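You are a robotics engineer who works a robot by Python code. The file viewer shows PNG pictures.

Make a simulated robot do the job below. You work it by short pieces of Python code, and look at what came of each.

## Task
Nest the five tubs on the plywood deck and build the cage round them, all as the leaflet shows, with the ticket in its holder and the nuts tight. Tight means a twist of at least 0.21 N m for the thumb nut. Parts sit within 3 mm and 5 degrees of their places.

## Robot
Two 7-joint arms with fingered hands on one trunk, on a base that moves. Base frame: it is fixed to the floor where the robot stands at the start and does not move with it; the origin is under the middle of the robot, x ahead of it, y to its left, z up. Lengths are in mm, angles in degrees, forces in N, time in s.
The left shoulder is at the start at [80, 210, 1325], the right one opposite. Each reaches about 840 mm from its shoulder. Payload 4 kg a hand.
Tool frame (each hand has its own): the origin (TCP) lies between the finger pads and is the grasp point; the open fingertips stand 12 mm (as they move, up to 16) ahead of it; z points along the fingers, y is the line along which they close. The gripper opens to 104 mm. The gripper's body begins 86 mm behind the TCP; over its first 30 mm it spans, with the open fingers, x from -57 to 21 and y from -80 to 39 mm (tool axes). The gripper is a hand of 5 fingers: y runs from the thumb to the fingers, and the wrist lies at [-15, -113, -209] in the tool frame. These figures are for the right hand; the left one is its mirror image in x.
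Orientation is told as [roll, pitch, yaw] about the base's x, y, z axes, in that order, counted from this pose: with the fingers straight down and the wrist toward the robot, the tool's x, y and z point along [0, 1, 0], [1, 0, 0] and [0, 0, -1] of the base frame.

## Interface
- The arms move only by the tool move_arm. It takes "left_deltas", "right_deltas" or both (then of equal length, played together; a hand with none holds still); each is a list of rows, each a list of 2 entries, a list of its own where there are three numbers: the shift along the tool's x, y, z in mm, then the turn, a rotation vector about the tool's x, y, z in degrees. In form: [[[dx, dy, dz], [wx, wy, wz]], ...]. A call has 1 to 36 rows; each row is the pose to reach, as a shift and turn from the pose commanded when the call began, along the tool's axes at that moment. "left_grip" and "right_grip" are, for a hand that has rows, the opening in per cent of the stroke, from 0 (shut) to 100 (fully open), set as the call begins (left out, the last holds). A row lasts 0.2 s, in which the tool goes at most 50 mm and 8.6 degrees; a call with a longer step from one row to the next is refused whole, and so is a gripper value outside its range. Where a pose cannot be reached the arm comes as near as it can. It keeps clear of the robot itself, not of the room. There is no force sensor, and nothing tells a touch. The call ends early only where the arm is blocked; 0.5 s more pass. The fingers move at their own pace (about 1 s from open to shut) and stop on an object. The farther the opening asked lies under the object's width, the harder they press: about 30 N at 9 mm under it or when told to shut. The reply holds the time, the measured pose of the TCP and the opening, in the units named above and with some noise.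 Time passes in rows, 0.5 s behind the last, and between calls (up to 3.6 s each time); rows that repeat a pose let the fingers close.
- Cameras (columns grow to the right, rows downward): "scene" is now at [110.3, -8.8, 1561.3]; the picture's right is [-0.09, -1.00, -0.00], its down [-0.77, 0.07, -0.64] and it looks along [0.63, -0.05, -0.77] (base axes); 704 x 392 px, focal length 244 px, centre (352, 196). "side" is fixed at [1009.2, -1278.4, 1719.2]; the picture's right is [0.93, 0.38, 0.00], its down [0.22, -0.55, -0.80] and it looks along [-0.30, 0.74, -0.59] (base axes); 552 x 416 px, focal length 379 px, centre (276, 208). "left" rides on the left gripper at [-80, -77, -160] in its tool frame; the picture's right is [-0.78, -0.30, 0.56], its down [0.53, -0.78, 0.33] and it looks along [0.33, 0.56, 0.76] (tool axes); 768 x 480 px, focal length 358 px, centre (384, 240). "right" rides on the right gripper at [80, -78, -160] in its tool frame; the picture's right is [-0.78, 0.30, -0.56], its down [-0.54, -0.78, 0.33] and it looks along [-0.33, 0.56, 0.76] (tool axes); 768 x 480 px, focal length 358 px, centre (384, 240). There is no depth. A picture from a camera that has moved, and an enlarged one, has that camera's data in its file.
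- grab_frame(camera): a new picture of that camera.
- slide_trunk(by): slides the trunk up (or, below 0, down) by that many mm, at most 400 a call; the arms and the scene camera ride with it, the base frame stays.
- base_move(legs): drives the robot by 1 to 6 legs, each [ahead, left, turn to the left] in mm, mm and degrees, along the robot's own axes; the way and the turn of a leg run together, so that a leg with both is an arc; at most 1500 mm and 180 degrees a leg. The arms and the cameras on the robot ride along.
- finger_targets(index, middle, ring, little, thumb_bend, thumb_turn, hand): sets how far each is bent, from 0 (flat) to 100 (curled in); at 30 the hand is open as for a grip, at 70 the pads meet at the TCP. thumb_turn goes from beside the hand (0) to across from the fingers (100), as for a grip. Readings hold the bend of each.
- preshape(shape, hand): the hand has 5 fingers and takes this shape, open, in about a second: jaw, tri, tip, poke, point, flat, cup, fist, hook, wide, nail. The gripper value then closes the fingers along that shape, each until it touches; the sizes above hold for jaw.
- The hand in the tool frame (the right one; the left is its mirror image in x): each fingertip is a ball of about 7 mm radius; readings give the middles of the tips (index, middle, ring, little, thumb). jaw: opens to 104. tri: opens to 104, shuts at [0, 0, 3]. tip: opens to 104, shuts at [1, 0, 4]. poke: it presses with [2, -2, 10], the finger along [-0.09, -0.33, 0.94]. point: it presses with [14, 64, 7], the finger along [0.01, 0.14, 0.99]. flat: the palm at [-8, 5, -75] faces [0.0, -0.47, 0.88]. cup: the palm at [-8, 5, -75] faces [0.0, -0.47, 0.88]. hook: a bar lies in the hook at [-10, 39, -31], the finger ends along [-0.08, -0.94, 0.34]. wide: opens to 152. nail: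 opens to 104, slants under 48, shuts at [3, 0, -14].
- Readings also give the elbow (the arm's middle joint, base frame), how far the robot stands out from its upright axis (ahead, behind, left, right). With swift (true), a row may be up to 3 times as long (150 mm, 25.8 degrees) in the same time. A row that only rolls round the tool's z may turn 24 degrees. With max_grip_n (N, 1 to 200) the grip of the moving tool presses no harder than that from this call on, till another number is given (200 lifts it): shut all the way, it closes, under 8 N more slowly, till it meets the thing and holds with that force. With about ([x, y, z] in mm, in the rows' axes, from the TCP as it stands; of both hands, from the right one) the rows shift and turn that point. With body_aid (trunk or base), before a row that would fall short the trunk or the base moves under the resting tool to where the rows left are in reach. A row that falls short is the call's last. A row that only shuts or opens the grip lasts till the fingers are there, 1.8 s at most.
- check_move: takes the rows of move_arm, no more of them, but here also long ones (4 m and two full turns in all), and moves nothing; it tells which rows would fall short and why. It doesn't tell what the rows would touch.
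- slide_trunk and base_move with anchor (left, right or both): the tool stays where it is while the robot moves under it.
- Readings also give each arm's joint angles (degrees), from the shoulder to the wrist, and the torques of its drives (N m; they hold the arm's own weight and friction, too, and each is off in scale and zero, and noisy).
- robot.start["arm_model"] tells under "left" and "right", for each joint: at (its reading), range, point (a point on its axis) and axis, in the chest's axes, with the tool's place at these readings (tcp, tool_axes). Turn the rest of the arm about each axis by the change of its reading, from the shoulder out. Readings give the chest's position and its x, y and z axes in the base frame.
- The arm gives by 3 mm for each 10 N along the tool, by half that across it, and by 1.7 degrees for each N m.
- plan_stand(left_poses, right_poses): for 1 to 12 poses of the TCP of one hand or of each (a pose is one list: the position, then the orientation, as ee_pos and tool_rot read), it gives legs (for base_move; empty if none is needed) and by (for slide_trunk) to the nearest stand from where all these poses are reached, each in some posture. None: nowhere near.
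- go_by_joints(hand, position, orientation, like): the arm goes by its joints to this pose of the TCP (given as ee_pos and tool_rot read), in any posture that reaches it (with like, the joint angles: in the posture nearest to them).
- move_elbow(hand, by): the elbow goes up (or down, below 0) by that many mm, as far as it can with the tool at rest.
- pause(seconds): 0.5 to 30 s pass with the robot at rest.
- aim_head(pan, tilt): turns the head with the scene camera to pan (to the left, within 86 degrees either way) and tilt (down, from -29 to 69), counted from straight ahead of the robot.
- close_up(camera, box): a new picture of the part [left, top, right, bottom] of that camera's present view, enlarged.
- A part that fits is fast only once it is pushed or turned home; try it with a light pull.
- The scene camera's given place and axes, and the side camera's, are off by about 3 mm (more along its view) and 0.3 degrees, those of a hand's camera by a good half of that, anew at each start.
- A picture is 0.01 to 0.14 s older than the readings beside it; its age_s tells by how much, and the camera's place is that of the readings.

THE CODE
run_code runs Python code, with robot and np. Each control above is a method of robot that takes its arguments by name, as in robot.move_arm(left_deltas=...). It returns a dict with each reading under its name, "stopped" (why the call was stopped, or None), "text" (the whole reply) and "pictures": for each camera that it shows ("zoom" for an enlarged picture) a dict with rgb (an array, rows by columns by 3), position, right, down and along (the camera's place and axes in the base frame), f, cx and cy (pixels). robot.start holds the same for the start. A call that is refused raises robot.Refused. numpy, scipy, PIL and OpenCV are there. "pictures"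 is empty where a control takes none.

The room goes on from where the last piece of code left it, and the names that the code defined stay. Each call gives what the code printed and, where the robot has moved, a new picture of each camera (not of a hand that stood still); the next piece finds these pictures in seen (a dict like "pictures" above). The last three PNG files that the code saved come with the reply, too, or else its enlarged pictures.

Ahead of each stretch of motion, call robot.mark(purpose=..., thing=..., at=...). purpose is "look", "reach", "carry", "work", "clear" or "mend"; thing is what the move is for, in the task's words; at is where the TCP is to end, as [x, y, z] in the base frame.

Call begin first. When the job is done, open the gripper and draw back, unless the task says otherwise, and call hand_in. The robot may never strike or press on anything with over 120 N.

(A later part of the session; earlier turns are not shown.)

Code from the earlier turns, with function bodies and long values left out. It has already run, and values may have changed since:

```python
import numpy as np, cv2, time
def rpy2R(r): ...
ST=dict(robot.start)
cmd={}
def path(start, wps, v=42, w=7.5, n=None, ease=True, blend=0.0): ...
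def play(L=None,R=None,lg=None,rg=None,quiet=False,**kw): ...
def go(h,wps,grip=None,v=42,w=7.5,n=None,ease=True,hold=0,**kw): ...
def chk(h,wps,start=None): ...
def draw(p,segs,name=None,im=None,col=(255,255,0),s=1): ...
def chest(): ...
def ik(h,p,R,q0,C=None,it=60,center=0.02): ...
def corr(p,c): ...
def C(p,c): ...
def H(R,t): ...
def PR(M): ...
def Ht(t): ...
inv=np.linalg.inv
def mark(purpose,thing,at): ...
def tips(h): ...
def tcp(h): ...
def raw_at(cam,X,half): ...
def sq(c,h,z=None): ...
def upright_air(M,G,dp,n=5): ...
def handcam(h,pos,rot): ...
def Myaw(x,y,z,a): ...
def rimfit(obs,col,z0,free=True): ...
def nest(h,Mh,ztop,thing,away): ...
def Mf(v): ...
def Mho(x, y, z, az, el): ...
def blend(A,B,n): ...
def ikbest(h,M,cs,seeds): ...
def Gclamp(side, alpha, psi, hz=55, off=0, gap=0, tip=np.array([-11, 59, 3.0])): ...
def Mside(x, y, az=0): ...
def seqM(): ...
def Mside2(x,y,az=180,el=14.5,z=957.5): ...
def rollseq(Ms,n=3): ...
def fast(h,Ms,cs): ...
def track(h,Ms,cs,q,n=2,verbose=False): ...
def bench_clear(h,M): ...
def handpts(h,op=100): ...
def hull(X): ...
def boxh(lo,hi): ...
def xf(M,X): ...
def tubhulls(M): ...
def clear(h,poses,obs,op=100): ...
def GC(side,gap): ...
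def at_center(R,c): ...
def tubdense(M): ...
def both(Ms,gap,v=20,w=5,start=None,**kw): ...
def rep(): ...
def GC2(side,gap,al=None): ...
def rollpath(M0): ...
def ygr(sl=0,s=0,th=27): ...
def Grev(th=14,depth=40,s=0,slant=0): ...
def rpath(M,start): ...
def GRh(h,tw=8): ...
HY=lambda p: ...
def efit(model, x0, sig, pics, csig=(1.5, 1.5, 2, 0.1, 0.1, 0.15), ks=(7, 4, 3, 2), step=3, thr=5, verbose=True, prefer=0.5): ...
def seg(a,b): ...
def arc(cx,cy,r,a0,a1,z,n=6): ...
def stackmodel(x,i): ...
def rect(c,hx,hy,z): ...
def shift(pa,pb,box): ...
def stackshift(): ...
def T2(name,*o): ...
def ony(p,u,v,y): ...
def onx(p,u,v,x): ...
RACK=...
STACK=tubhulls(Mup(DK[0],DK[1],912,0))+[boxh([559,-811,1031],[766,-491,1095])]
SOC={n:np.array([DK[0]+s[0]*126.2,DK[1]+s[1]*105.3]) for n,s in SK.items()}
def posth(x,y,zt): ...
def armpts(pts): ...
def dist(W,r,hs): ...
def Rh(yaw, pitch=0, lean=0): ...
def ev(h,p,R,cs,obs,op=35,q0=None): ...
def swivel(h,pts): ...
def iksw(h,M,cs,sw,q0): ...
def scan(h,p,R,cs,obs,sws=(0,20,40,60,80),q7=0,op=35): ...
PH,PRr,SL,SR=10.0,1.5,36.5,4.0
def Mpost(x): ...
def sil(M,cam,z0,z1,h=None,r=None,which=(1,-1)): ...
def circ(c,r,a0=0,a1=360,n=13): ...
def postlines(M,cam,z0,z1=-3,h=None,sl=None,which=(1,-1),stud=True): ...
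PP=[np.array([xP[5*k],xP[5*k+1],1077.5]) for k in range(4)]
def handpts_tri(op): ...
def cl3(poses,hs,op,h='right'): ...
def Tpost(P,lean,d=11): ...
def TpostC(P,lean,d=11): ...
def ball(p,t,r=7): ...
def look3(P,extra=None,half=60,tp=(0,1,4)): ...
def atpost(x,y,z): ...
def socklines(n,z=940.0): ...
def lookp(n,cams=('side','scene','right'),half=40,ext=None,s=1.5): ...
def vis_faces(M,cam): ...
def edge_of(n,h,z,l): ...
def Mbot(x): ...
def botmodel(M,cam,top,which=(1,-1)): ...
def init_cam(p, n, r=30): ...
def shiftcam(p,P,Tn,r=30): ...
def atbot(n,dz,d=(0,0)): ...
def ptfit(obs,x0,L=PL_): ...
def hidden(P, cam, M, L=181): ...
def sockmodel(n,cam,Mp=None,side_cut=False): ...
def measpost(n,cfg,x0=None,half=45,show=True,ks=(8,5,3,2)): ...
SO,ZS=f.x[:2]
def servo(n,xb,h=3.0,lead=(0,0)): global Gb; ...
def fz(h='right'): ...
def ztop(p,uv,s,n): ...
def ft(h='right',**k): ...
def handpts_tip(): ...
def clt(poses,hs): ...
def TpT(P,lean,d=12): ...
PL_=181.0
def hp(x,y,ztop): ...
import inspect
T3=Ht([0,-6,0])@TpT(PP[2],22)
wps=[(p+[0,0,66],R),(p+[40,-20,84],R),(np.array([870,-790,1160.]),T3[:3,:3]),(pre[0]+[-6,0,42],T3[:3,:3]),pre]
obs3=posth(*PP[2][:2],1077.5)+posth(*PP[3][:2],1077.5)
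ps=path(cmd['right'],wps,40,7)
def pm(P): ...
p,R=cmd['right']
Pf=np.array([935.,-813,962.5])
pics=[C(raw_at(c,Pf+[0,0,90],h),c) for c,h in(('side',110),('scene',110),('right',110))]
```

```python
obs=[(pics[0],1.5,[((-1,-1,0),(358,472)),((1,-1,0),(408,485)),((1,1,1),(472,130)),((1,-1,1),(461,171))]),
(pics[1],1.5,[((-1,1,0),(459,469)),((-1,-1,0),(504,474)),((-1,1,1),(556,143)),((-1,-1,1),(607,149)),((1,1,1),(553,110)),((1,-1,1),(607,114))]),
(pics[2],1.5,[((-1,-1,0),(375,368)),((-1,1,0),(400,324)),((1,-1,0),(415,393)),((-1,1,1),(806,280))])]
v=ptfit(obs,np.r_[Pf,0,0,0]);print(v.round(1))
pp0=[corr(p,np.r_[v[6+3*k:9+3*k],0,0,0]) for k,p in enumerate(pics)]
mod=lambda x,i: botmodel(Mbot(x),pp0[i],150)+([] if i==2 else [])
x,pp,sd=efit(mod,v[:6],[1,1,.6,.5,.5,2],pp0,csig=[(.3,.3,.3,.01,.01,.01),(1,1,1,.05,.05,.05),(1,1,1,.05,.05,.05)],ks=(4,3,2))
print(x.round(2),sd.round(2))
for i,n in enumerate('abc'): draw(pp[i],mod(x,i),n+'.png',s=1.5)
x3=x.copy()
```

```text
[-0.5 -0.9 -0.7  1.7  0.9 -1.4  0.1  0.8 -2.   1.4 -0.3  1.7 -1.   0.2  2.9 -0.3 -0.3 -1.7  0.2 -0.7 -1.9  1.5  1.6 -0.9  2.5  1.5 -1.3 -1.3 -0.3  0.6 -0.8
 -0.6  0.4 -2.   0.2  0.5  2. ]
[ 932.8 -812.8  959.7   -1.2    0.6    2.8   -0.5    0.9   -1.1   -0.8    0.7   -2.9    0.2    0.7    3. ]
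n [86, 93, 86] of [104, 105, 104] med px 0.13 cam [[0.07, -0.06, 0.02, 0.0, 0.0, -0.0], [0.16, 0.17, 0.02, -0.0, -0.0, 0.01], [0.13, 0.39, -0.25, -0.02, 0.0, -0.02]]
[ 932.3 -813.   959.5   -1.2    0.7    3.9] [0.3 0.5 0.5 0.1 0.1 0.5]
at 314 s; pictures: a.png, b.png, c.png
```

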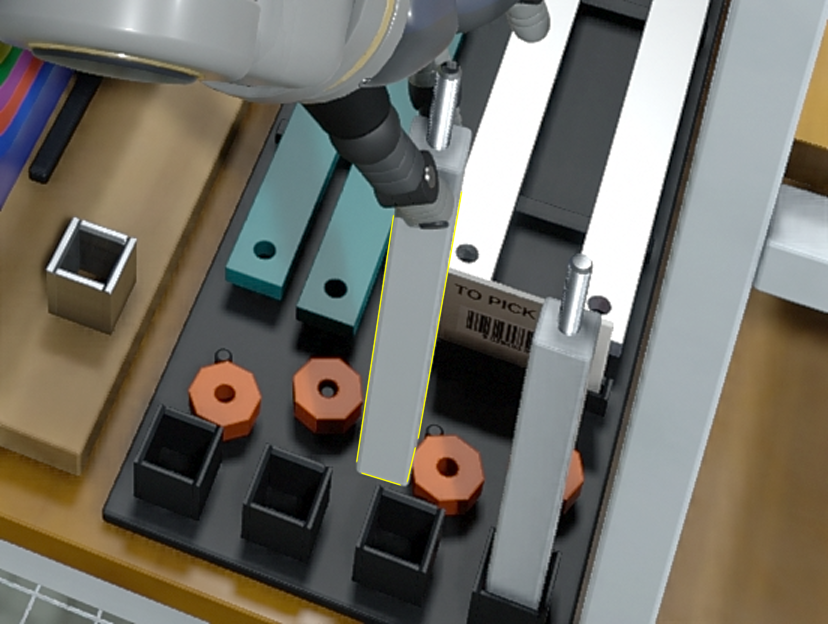

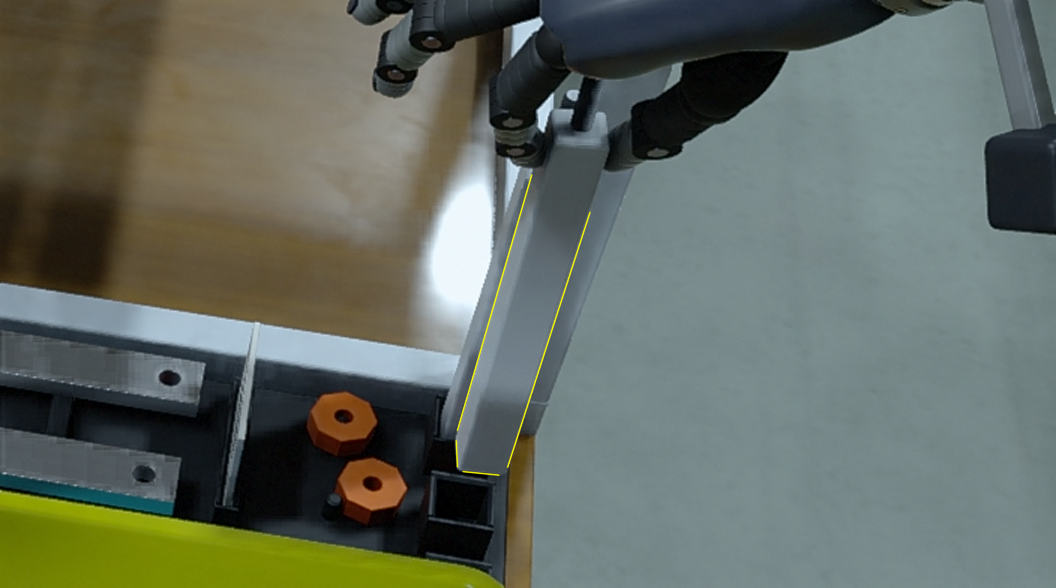

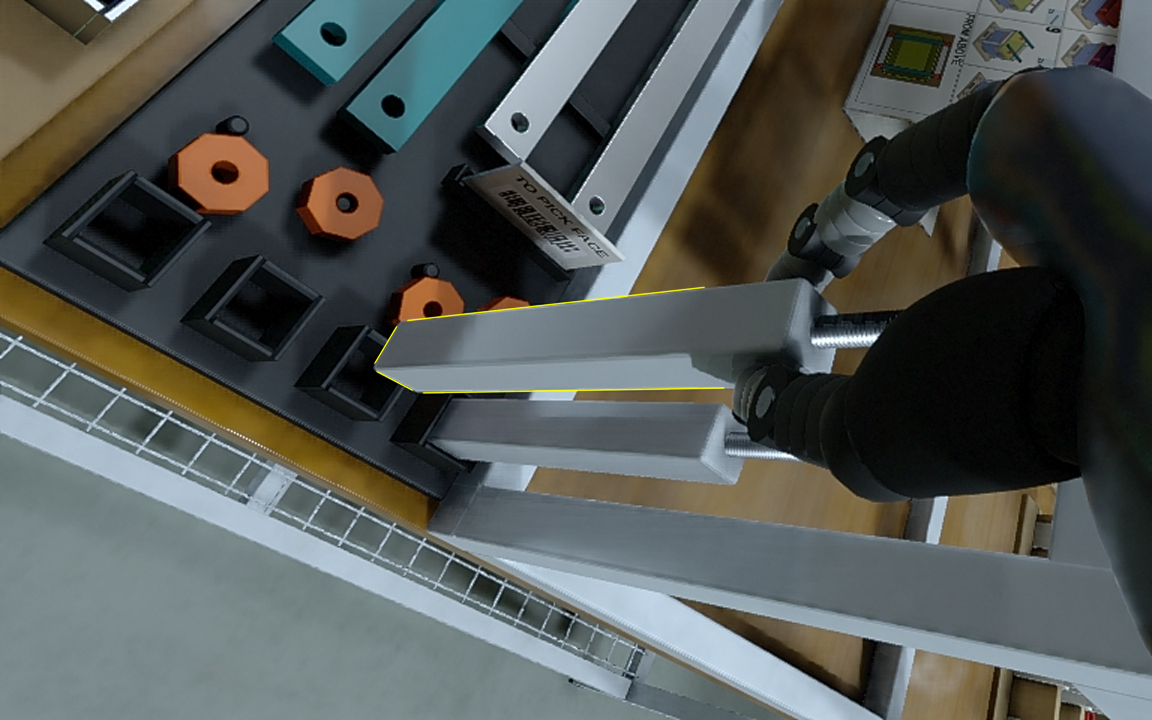

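```python
def tcpm(h='right'): return H(rpy2R(ST[h+'_tool_rot']),np.array(ST[h+'_ee_pos']))
x3[2]=960.2;x3[1]-=0.6
Gb=inv(Mbot(x3))@tcp('right')
tg=atbot('FL',5)
p,R=cmd['right']
wps=[(np.array([880,-775,1140.]),tg[1]),(tg[0]+[22,-70,16],tg[1]),(tg[0]+[3,-6,12],tg[1]),tg]
ps=path(cmd['right'],wps,36,7)
print(len(ps),clt(ps,STACK),clt([atbot('FL',-30)],STACK),clt(ps,posth(*PP[3][:2],1077.5)))
play(R=ps)
print(fz())
xg=np.r_[SOC['FL'],ZS+5,0,0,0]
pics=[C(raw_at(c,[*SOC['FL'],ZS+h0],h),c) for c,h,h0 in(('side',45,15),('right',120,120),('scene',100,150))]
for pc,n in zip(pics,'abc'): draw(pc,botmodel(Mbot(xg),pc,150)+sockmodel('FL',pc,Mbot(xg)),n+'.png',s=1.5)
```

```text
10 [106, 90, 77, 66, 58, 50, 38, 27, 24, 14] [6] [51, 78, 93, 104, 118, 143, 153, 172, 189, 194]
right pos [790.3, -554.9, 1120.8] rot [-22.7, -1.5, 86.2] w 14.3 | cmd [ 791.9 -555.1 1120.8] [-22.7  -1.3  86.1] q [18.9, 82.0, -101.6, 72.1, 77.0, -33.2, -21.6] elbow [617.5, -948.1, 1389.7]
 tq [0.99, 11.36, 9.15, 1.22, 0.06, 0.99, -0.03] defl [-1.6, 0.2, -0.0]
at 317 s; pictures: scene, right, side, a.png, b.png, c.png
```

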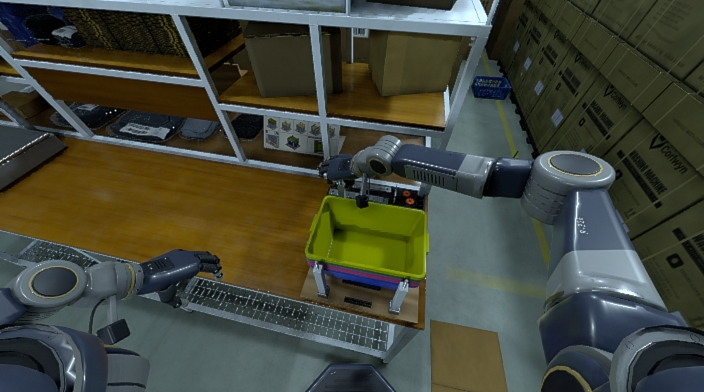

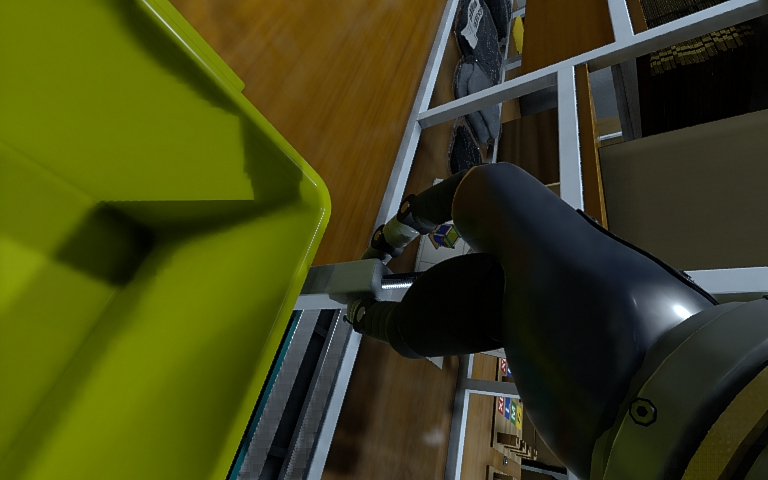

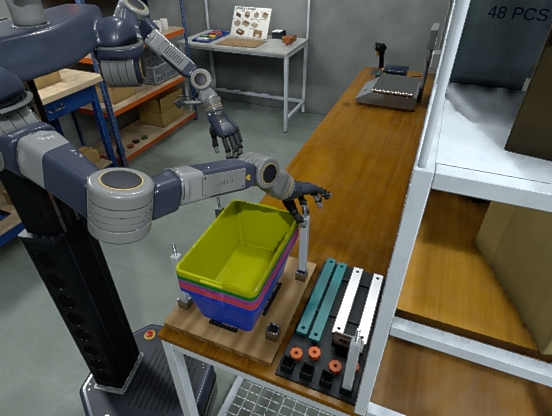

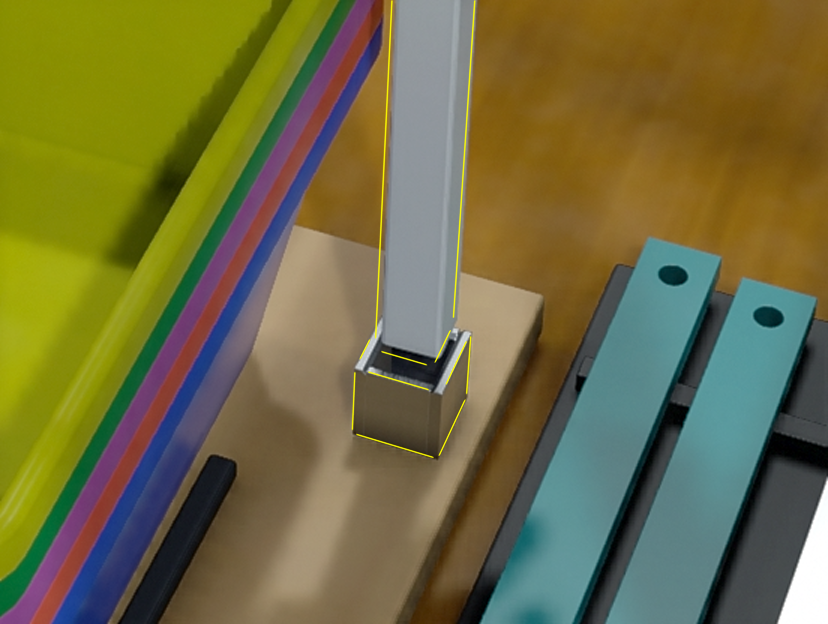

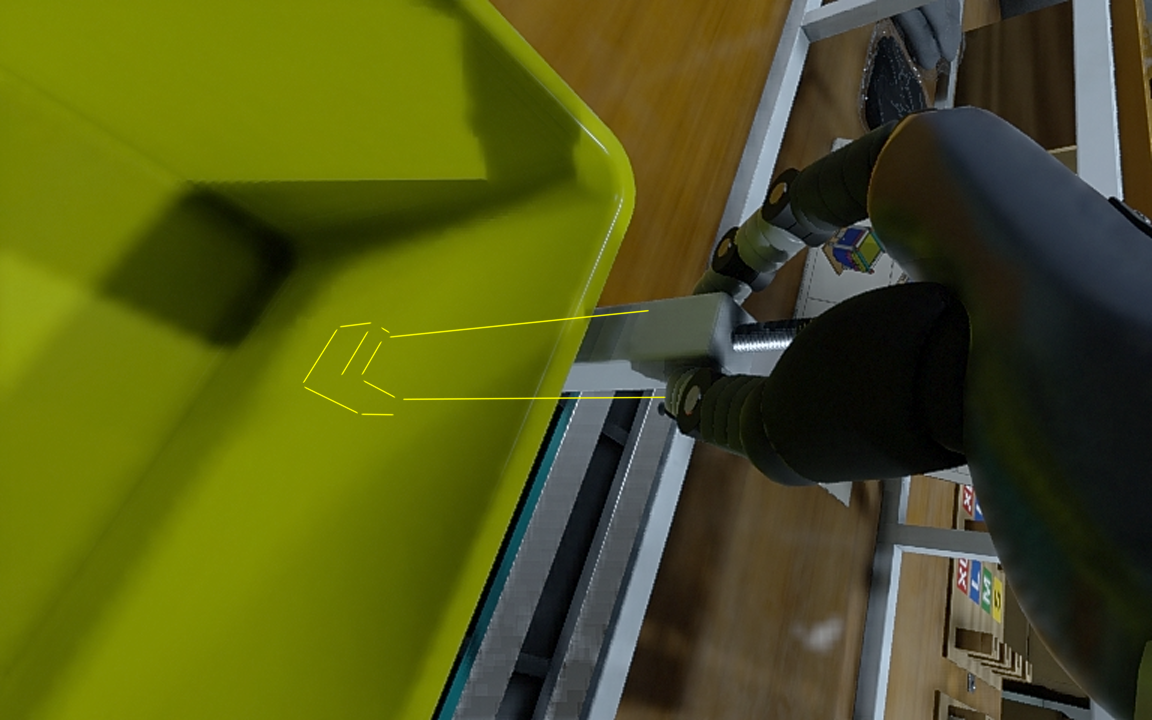

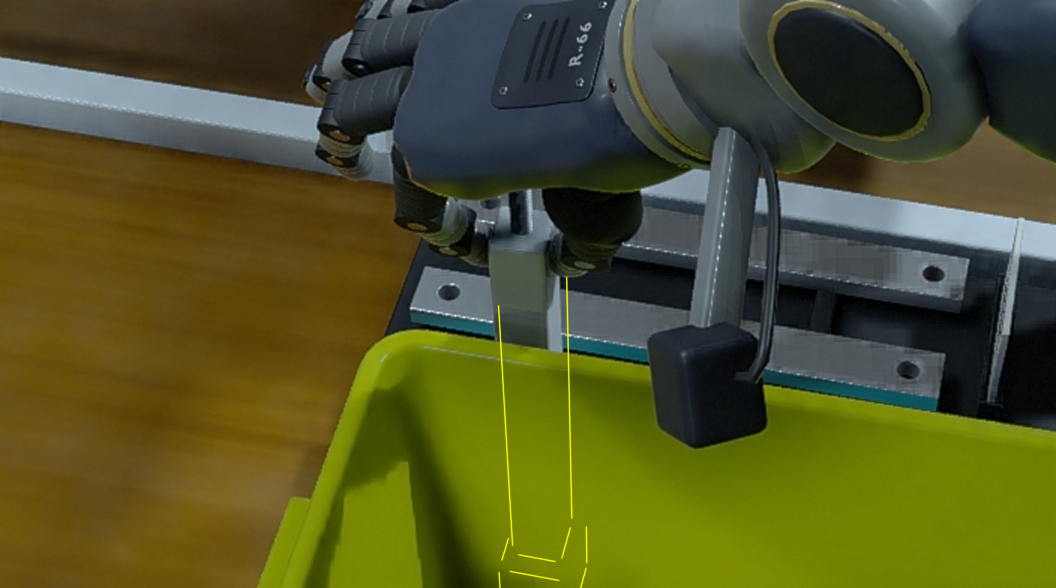

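```python
def measfar(n,xg,show=True,zsig=1.0):
    pics=[C(raw_at(c,[*SOC[n],ZS+h0],h),c) for c,h,h0 in(('side',45,30),('right',60,165),('scene',60,165))]
    def top(M,cam):
        o=sil(M,cam,152,176);return o if cam is not pics[1] else [sil(M,cam,140,172)[0],sil(M,cam,135,158)[1]]
    def mod(x,i):
        M=Mbot(x)
        if i==0: return botmodel(M,pics[0],110)+sockmodel(n,pics[0],Mbot(xg))
        if i==1: return sil(M,pics[1],132,156)
        return sil(M,pics[2],140,160)
    x,pp,sd=efit(mod,xg,[3,3,zsig,.35,.5,1.5],pics,csig=[(.5,.5,.5,.02,.02,.02),(1.2,1.2,1.2,.1,.1,.1),(1,1,1,.05,.05,.05)],ks=(8,5,3,2))
    print('bottom rel',(x[:3]-[*SOC[n],ZS]).round(2),'rot',x[3:].round(2),'sd',sd.round(2))
    if show:
        for i,nm in enumerate('abc'): draw(pp[i],mod(x,i),nm+'.png',s=1.5)
    return x
xg=np.r_[SOC['FL']+[0,2],ZS+5.8,0,0,0]
xb=measfar('FL',xg)
```

```text
n [99, 8, 10] of [127, 16, 12] med px 0.19 cam [[-0.07, -0.22, 0.05, 0.01, -0.0, 0.0], [0.35, 0.48, 0.41, -0.01, 0.01, -0.0], [-0.36, 0.03, -0.02, -0.0, -0.01, -0.0]]
bottom rel [0.7 2.9 6. ] rot [ 0.1 -0.3  1.1] sd [0.3 0.8 0.8 0.3 0.2 0.8]
at 317 s; pictures: a.png, b.png, c.png
```

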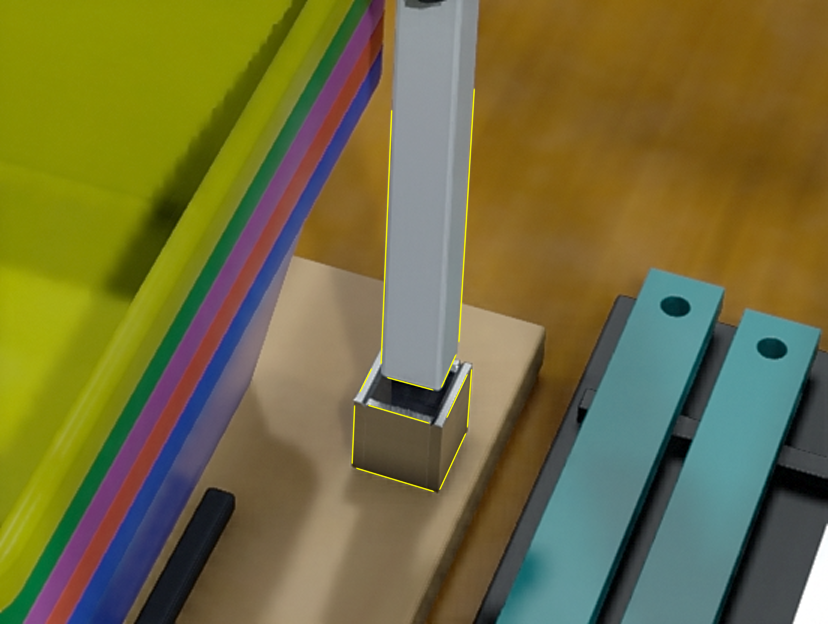

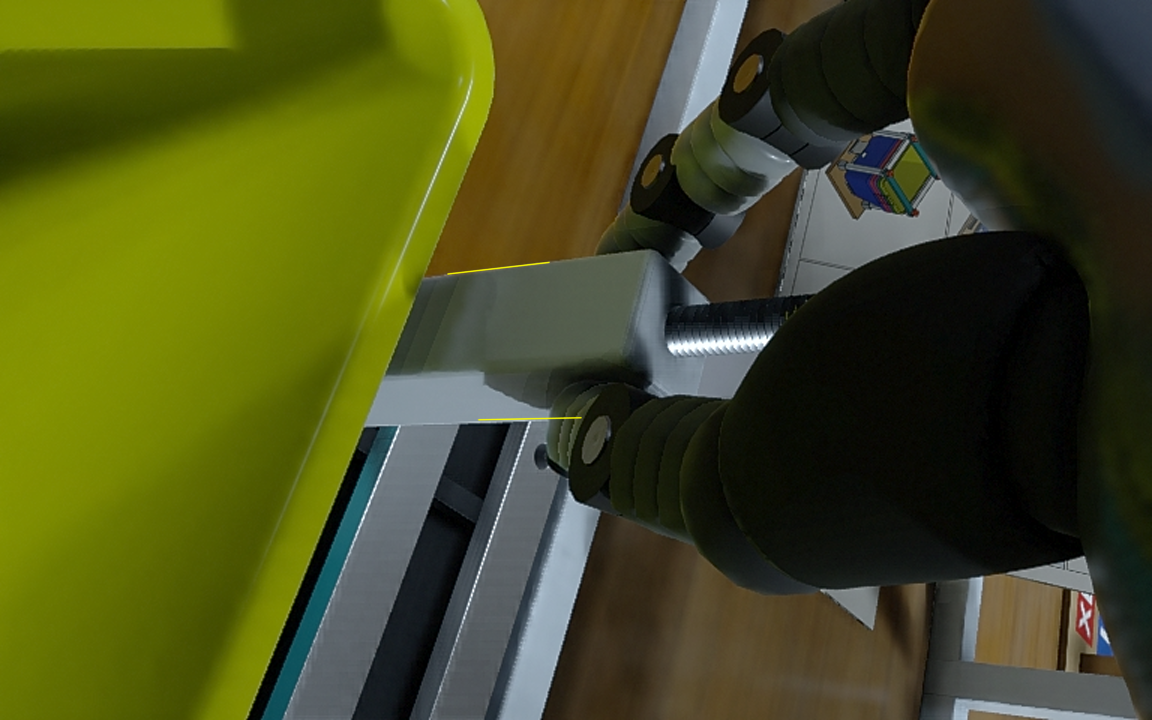

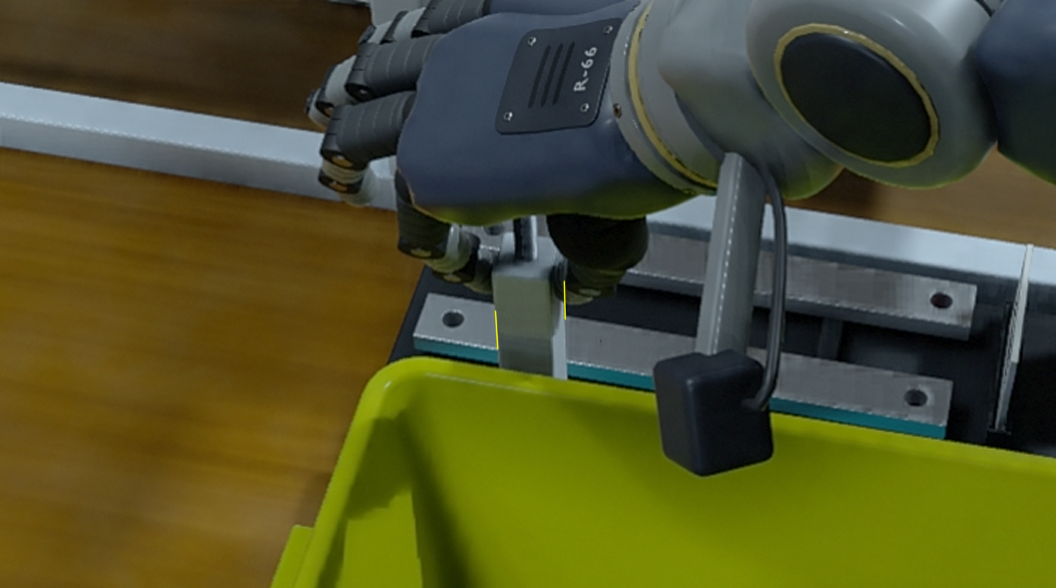

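```python
p,R=cmd['right']
play(R=[(p+[-0.2,-2.2,-3.5],R)],quiet=True);print(fz())
xb=measfar('FL',np.r_[SOC['FL'],ZS+2.3,xb[3:]])
```

```text
tq [0.08, 11.35, 9.28, 0.85, 0.09, 0.93, -0.04] defl [0.4, -0.7, -1.3]
n [107, 11, 7] of [123, 15, 12] med px 0.16 cam [[-0.06, -0.22, 0.06, 0.01, -0.0, 0.0], [0.47, 0.22, 0.63, 0.0, 0.01, -0.0], [-0.26, 0.03, -0.03, -0.0, -0.01, 0.0]]
bottom rel [1.9 0.5 2.5] rot [ 0.1 -0.7  1.4] sd [0.3 0.8 0.8 0.3 0.2 0.7]
at 317 s; pictures: scene, right, side, a.png, b.png, c.png
```

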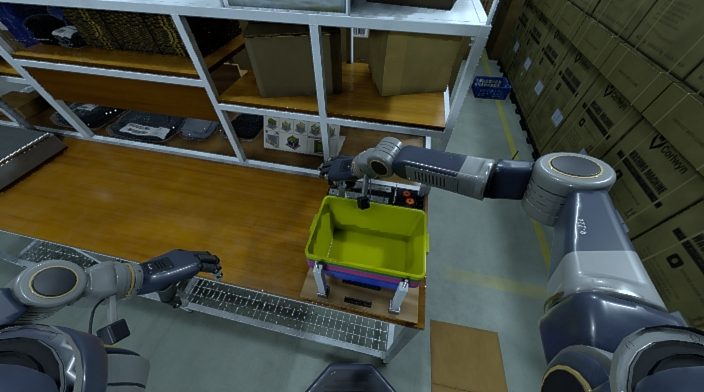

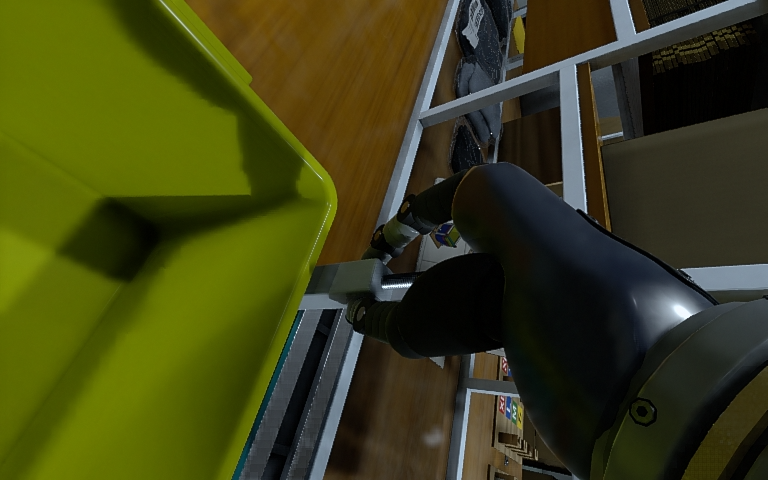

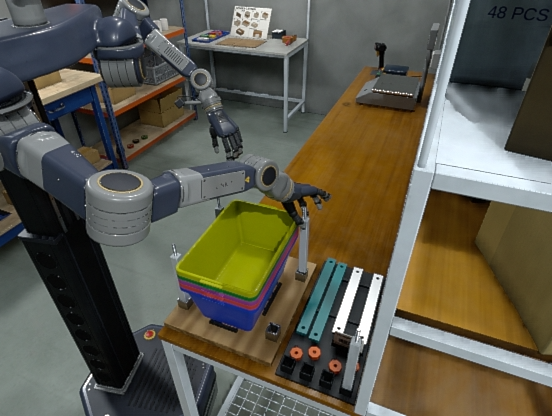

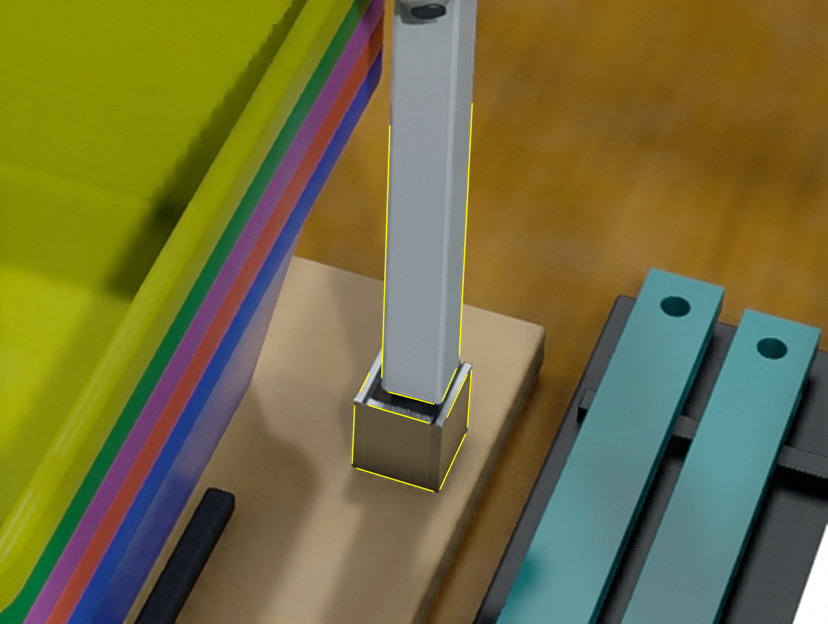

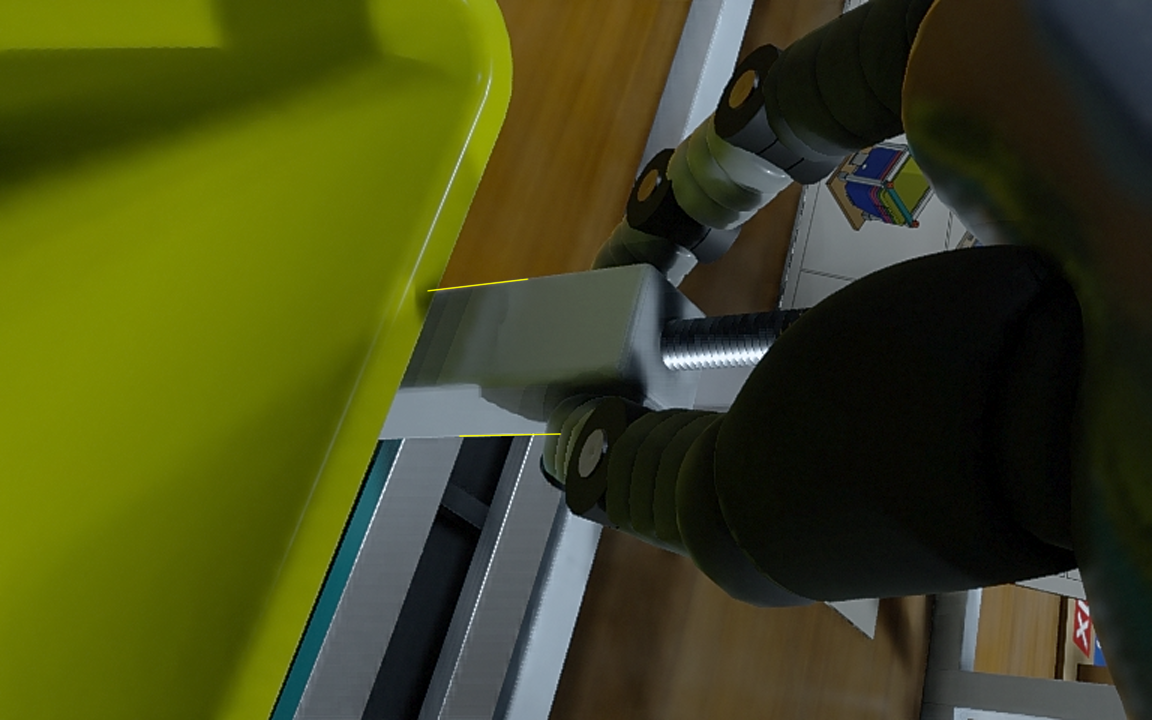

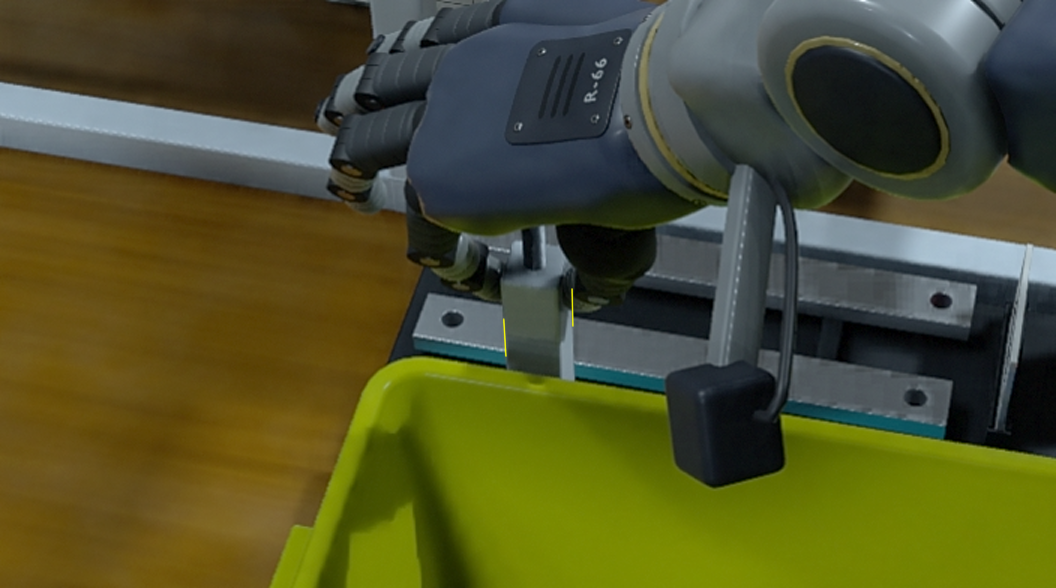

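```python
p,R=cmd['right']
play(R=[(p+[-1.5,-0.3,-1.0],R),(p+[-1.5,-0.3,-3.5],R),(p+[-1.5,-0.3,-6.5],R),(p+[-1.5,-0.3,-9.5],R)],quiet=True);print(fz(),ST['right_fingertips'])
pc=C(raw_at('side',[*SOC['FL'],ZS+30],45),'side');xg=np.r_[SOC['FL'],ZS-7,0,0,0]
draw(pc,sil(Mbot(xg),pc,15,130),'a.png',s=1.5)
```

```text
tq [0.65, 11.5, 8.54, 1.5, -0.07, 0.95, 0.05] defl [0.8, 0.8, -0.0] [[8.5, 20.6, 4.3], [-10.9, 73.1, 2.2], [-30.1, 85.6, -13.2], [-50.5, 70.9, -30.3], [4.7, -8.2, 4.1]]
at 319 s; pictures: scene, right, side, a.png
```

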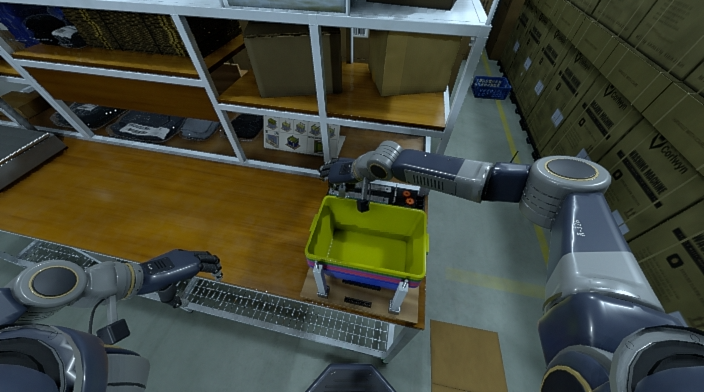

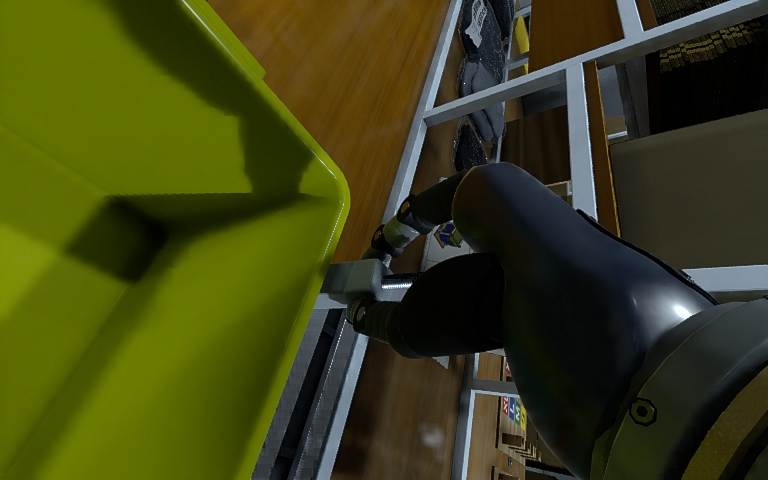

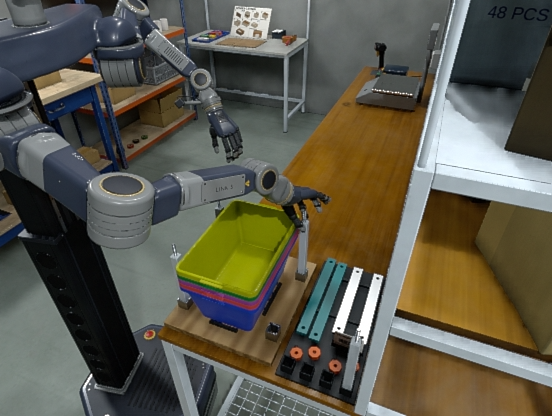

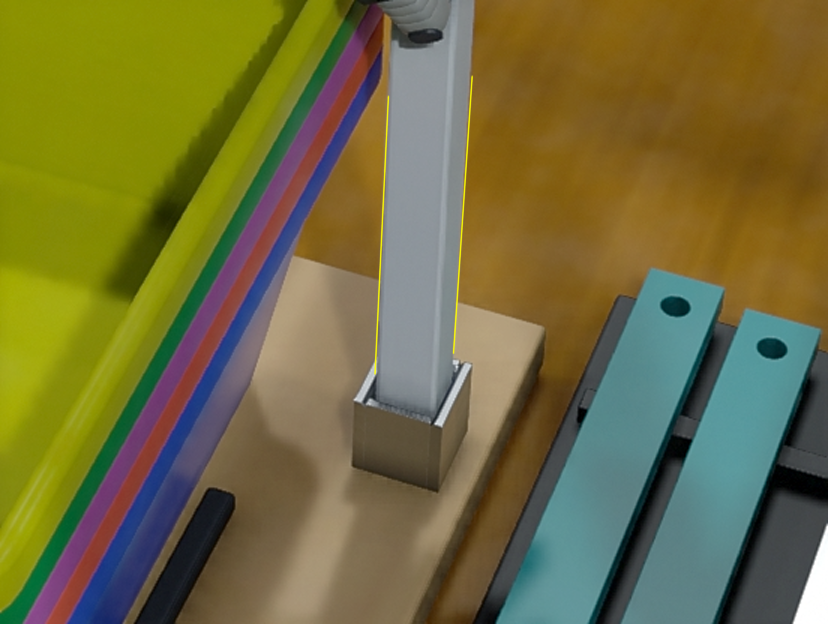

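```python
p,R=cmd['right']
ps=[(p+[0,0,-23.5*k/4],R) for k in (1,2,3,4)]
play(R=ps,quiet=True);print(fz(),ST['right_bend'],ST['right_ee_pos'])
pc=C(raw_at('side',[*SOC['FL'],1080],45),'side')
draw(pc,pm(np.array([*SOC['FL'],1090.5]))(pc),'a.png',s=1.5)
T4=Ht([0.5,-8.5,0.5])@TpT(PP[3],34)
pre=PR(Ht([0,0,26])@T4)
p,R=cmd['right']
wps=[(p+[0,0,62],R),(p+[20,-40,76],R),(np.array([905,-790,1150.]),T4[:3,:3]),(pre[0]+[-45,0,14],T4[:3,:3]),(pre[0]+[-12,0,3],T4[:3,:3]),pre]
ps=path(cmd['right'],wps,40,7)
print(len(ps))
obs4=posth(*PP[3][:2],1077.5)
print('rack',clt(ps+[PR(T4),PR(Ht([0,0,35])@T4),PR(Ht([-10,0,45])@T4)],RACK));print('stack',clt(ps,STACK));print('posts',clt(ps+[PR(T4)],obs4));print('FL',clt(ps,posth(*SOC['FL'],1090.5)))
chk('right',ps+[PR(T4)])
cs=chest()
q=np.array(ST['right_joint angles']);out=[]
for pp,RR in ps+[PR(T4)]:
    q,ep,er,mg,pts=ik('right',pp,RR,q,cs,it=14,center=.05);A,r=armpts(pts);out.append((round(mg),round(dist(A,r,RACK)),round(dist(A,r,STACK))))
print(out,q.round())
```

```text
tq [1.06, 11.31, 8.49, 1.77, -0.03, 0.93, 0.0] defl [-0.3, -0.3, 0.9] [59.0, 22.0, 10.0, 10.0, 75.0, 99.0] [789.9, -557.9, 1085.2]
12
rack [176, 176, 159, 144, 129, 114, 100, 85, 66, 42, 7, 1, 8, -4, 2]
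stack [12, 38, 50, 50, 65, 73, 82, 85, 92, 83, 69, 64]
posts [193, 192, 170, 153, 130, 112, 94, 77, 56, 32, 4, 2, -4]
FL [-2, 5, 17, 35, 45, 66, 91, 120, 148, 168, 181, 188]
every row is in reach
right fingertips at the last pose, as now bent (base frame): [[986.0, -801.0, 1063.0], [1000.0, -749.0, 1076.0], [1007.0, -736.0, 1099.0], [1014.0, -751.0, 1124.0], [988.0, -830.0, 1066.0]]
[(48, 246, 157), (46, 246, 196), (47, 229, 198), (50, 217, 185), (52, 205, 172), (54, 193, 160), (56, 181, 167), (58, 169, 167), (58, 152, 160), (47, 127, 150), (29, 92, 137), (19, 77, 132), (13, 77, 106)] [  23.   68.  -49.   15.   93.  -54. -121.]
at 321 s; pictures: scene, right, side, a.png
```

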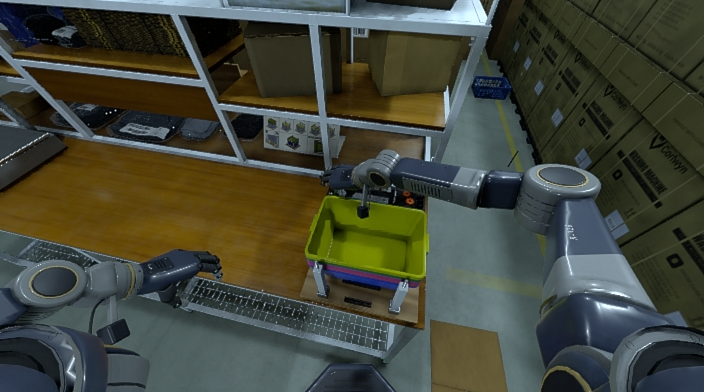

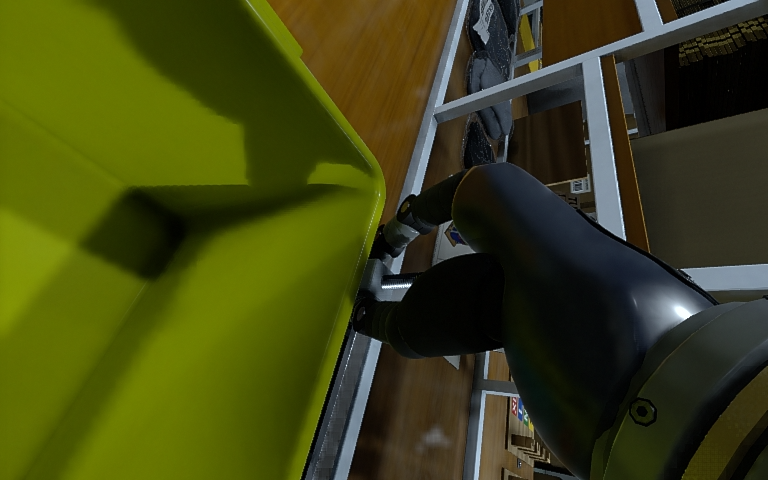

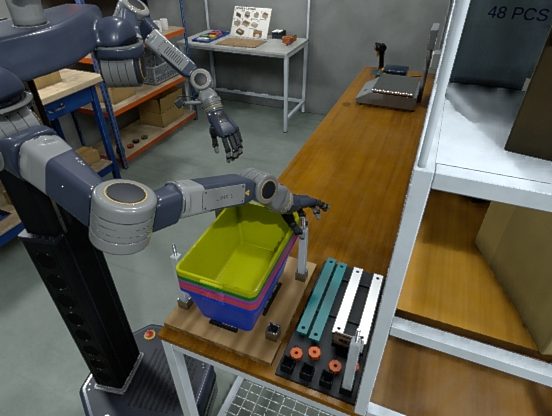

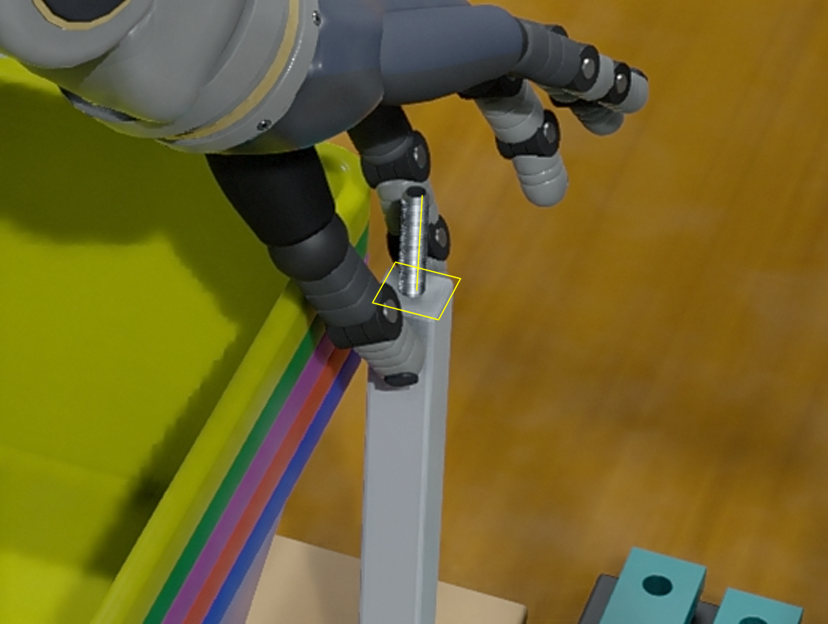

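```python
X,r=handpts_tip()
def worst(M,X,r,hs,k=4):
    W=X@M[:3,:3].T+M[:3,3];d=np.array([((W@e[:,:3].T+e[:,3]).max(1)-r) for e in hs]);j=d.argmin(0);d=d.min(0);i=np.argsort(d)[:k]
    return [(X[a].round().tolist(),W[a].round().tolist(),int(j[a]),round(d[a])) for a in i]
for lean in (34,38,42):
    T4=Ht([0.5,-8.5,0.5])@TpT(PP[3],lean)
    for dz,dx in((0,0),(36,-3)):
        print(lean,dz,worst(Ht([dx,0,dz])@T4,X,r,RACK,5))
print(len(RACK))
for lean in (34,38,42):
    T4=Ht([0.5,-8.5,0.5])@TpT(PP[3],lean)
    Tf=Ht(np.r_[SOC['FR'],1090.5]-PP[3])@T4
    print(lean,'FR',[clt([PR(Ht([0,0,dz])@Tf)],STACK) for dz in(0,8,15)],scan('right',T4[:3,3],T4[:3,:3],cs,RACK+STACK,q7=-100))
```

```text
34 0 [([-48.0, 55.0, -59.0], [996.0, -767.0, 1147.0], 2, 8), ([-48.0, 55.0, -59.0], [996.0, -767.0, 1147.0], 2, 10), ([-47.0, 36.0, -69.0], [989.0, -786.0, 1155.0], 2, 15), ([5.0, -8.0, 4.0], [988.0, -830.0, 1066.0], 0, 18), ([-49.0, 63.0, -44.0], [1005.0, -759.0, 1136.0], 2, 20)]
34 36 [([-50.0, 71.0, -30.0], [1011.0, -751.0, 1161.0], 2, -5), ([-49.0, 63.0, -44.0], [1002.0, -759.0, 1172.0], 2, 4), ([-48.0, 55.0, -59.0], [993.0, -767.0, 1183.0], 2, 11), ([-48.0, 55.0, -59.0], [993.0, -767.0, 1183.0], 2, 13), ([-30.0, 77.0, -32.0], [993.0, -745.0, 1150.0], 2, 13)]
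38 0 [([-48.0, 55.0, -59.0], [991.0, -767.0, 1147.0], 2, 13), ([-48.0, 55.0, -59.0], [991.0, -767.0, 1147.0], 2, 15), ([5.0, -8.0, 4.0], [988.0, -830.0, 1066.0], 0, 18), ([-49.0, 63.0, -44.0], [1000.0, -759.0, 1137.0], 2, 19), ([-47.0, 36.0, -69.0], [983.0, -786.0, 1155.0], 2, 21)]
38 36 [([-50.0, 71.0, -30.0], [1007.0, -751.0, 1163.0], 2, -1), ([-49.0, 63.0, -44.0], [997.0, -759.0, 1173.0], 2, 9), ([-30.0, 77.0, -32.0], [990.0, -745.0, 1151.0], 2, 16), ([-48.0, 55.0, -59.0], [988.0, -767.0, 1183.0], 2, 16), ([-48.0, 55.0, -59.0], [988.0, -767.0, 1183.0], 2, 18)]
42 0 [([-49.0, 63.0, -44.0], [995.0, -759.0, 1138.0], 2, 18), ([5.0, -8.0, 4.0], [988.0, -830.0, 1066.0], 0, 18), ([-48.0, 55.0, -59.0], [985.0, -767.0, 1148.0], 2, 19), ([-48.0, 55.0, -59.0], [985.0, -767.0, 1148.0], 2, 21), ([8.0, 21.0, 4.0], [985.0, -801.0, 1063.0], 0, 22)]
42 36 [([-50.0, 71.0, -30.0], [1003.0, -751.0, 1164.0], 2, 3), ([-49.0, 63.0, -44.0], [992.0, -759.0, 1174.0], 2, 14), ([-30.0, 86.0, -13.0], [999.0, -736.0, 1138.0], 2, 18), ([-30.0, 77.0, -32.0], [986.0, -745.0, 1151.0], 2, 20), ([5.0, -8.0, 4.0], [985.0, -830.0, 1102.0], 0, 21)]
5
34 FR [[3], [4], [8]] 0:13/77 20:13/77 40:13/77 60:13/77 80:13/77 hand 14 q7 -123
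38 FR [[2], [3], [7]] 0:21/90 20:21/90 40:21/90 60:21/90 80:21/90 hand 19 q7 -124
42 FR [[0], [3], [6]] 0:27/84 20:27/90 40:27/90 60:27/90 80:27/90 hand 18 q7 -126
at 321 s; pictures: none, as the robot has not moved
```

```python
mark('clear','post',cmd['right'][0]+[0,0,62])
ft(index=53,thumb_bend=53,little=100)
pc=C(raw_at('side',[*SOC['FL'],1120],60),'side')
draw(pc,pm(np.array([*SOC['FL'],1090.5]))(pc)+[ball(pc,t) for t in tips('right')],'a.png',s=1.5)
```

```text
[53.0, 22.0, 10.0, 57.0, 58.0, 99.0] [[5.7, 29.2, 3.7], [-10.9, 73.1, 2.2], [-30.1, 85.6, -13.2], [-46.2, 22.8, -8.8], [0.6, -31.6, 3.0]] 45.5
at 322 s; pictures: scene, right, side, a.png
```

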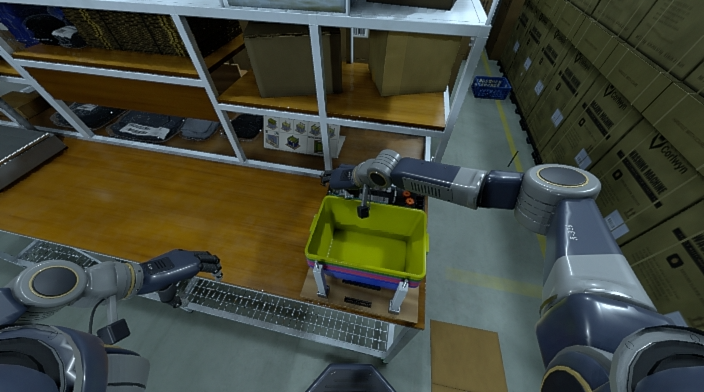

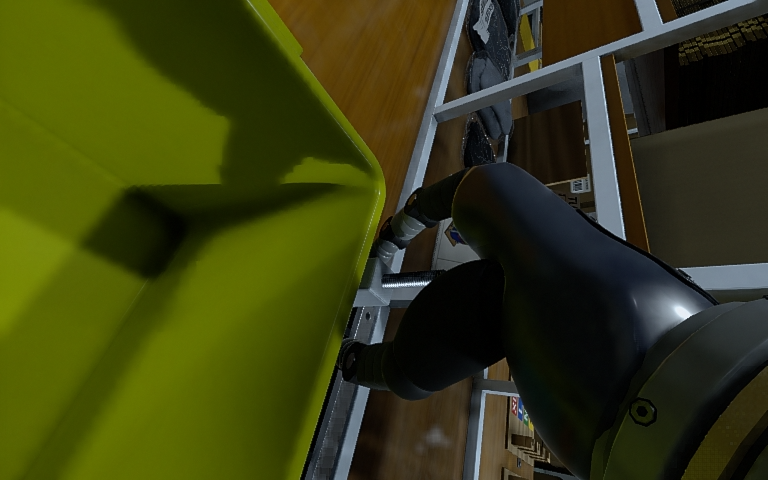

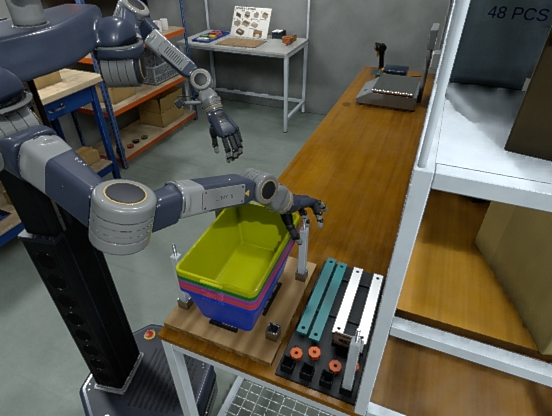

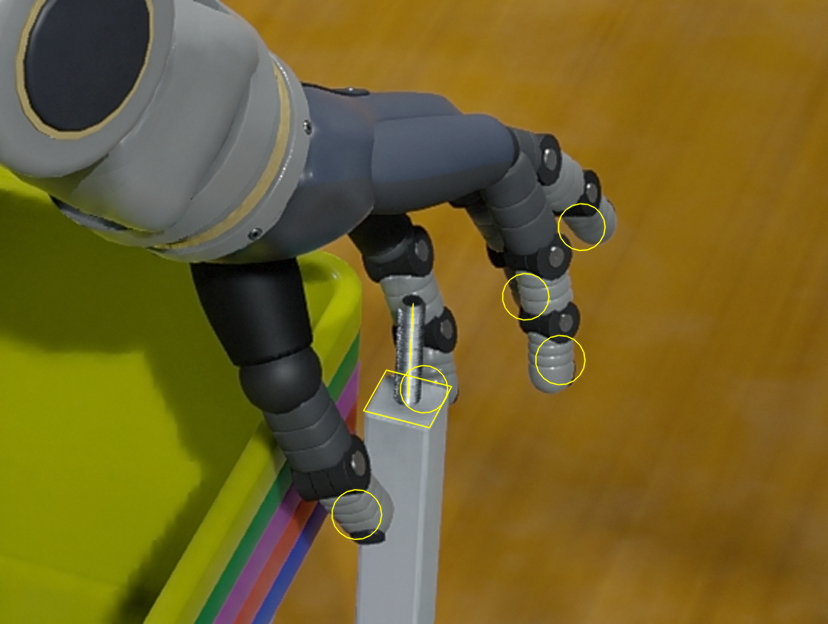

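```python
T4=Ht([0.5,-8.5,0.5])@TpT(PP[3],38)
pre=PR(Ht([0,0,22])@T4)
p,R=cmd['right']
wps=[(p+[1,0,64],R),(p+[20,-40,78],R),(np.array([900,-785,1145.]),T4[:3,:3]),(pre[0]+[-36,0,4],T4[:3,:3])]
ps=path(cmd['right'],wps,40,7)
print(clt(ps,posth(*SOC['FL'],1090.5)),clt(ps,RACK))
mark('reach','post',T4[:3,3])
play(R=ps)
print(ST['right_bend'],ST['right_fingertips'])
o=look3(PP[3]+[-15,0,25],pm(PP[3]),half=70,tp=(0,1,2,3,4))
print(tips('right').round(1))
```

```text
[6, 9, 21, 36, 45, 65, 88, 121, 147, 165, 172] [175, 174, 158, 142, 127, 111, 96, 81, 59, 33, 22]
right pos [953.5, -822.1, 1097.3] rot [-38.2, -0.1, 90.2] w 44.8 | cmd [ 952.8 -821.7 1097.7] [-38.   0.  90.] q [41.2, 68.1, -81.2, 46.7, 107.7, -42.3, -106.4] elbow [555.7, -1042.7, 1308.8]
[53.0, 22.0, 10.0, 96.0, 48.0, 99.0] [[5.7, 29.2, 3.7], [-10.9, 73.1, 2.2], [-30.1, 85.6, -13.2], [-32.4, -14.8, -59.6], [0.6, -31.6, 3.0]]
[[ 951.2 -792.9 1090.9]
 [ 963.2 -749.  1102.4]
 [ 968.7 -736.5 1126.4]
 [ 942.2 -837.1 1164.1]
 [ 955.  -853.7 1094.5]]
at 326 s; pictures: scene, right, side, a.png, b.png, c.png
```

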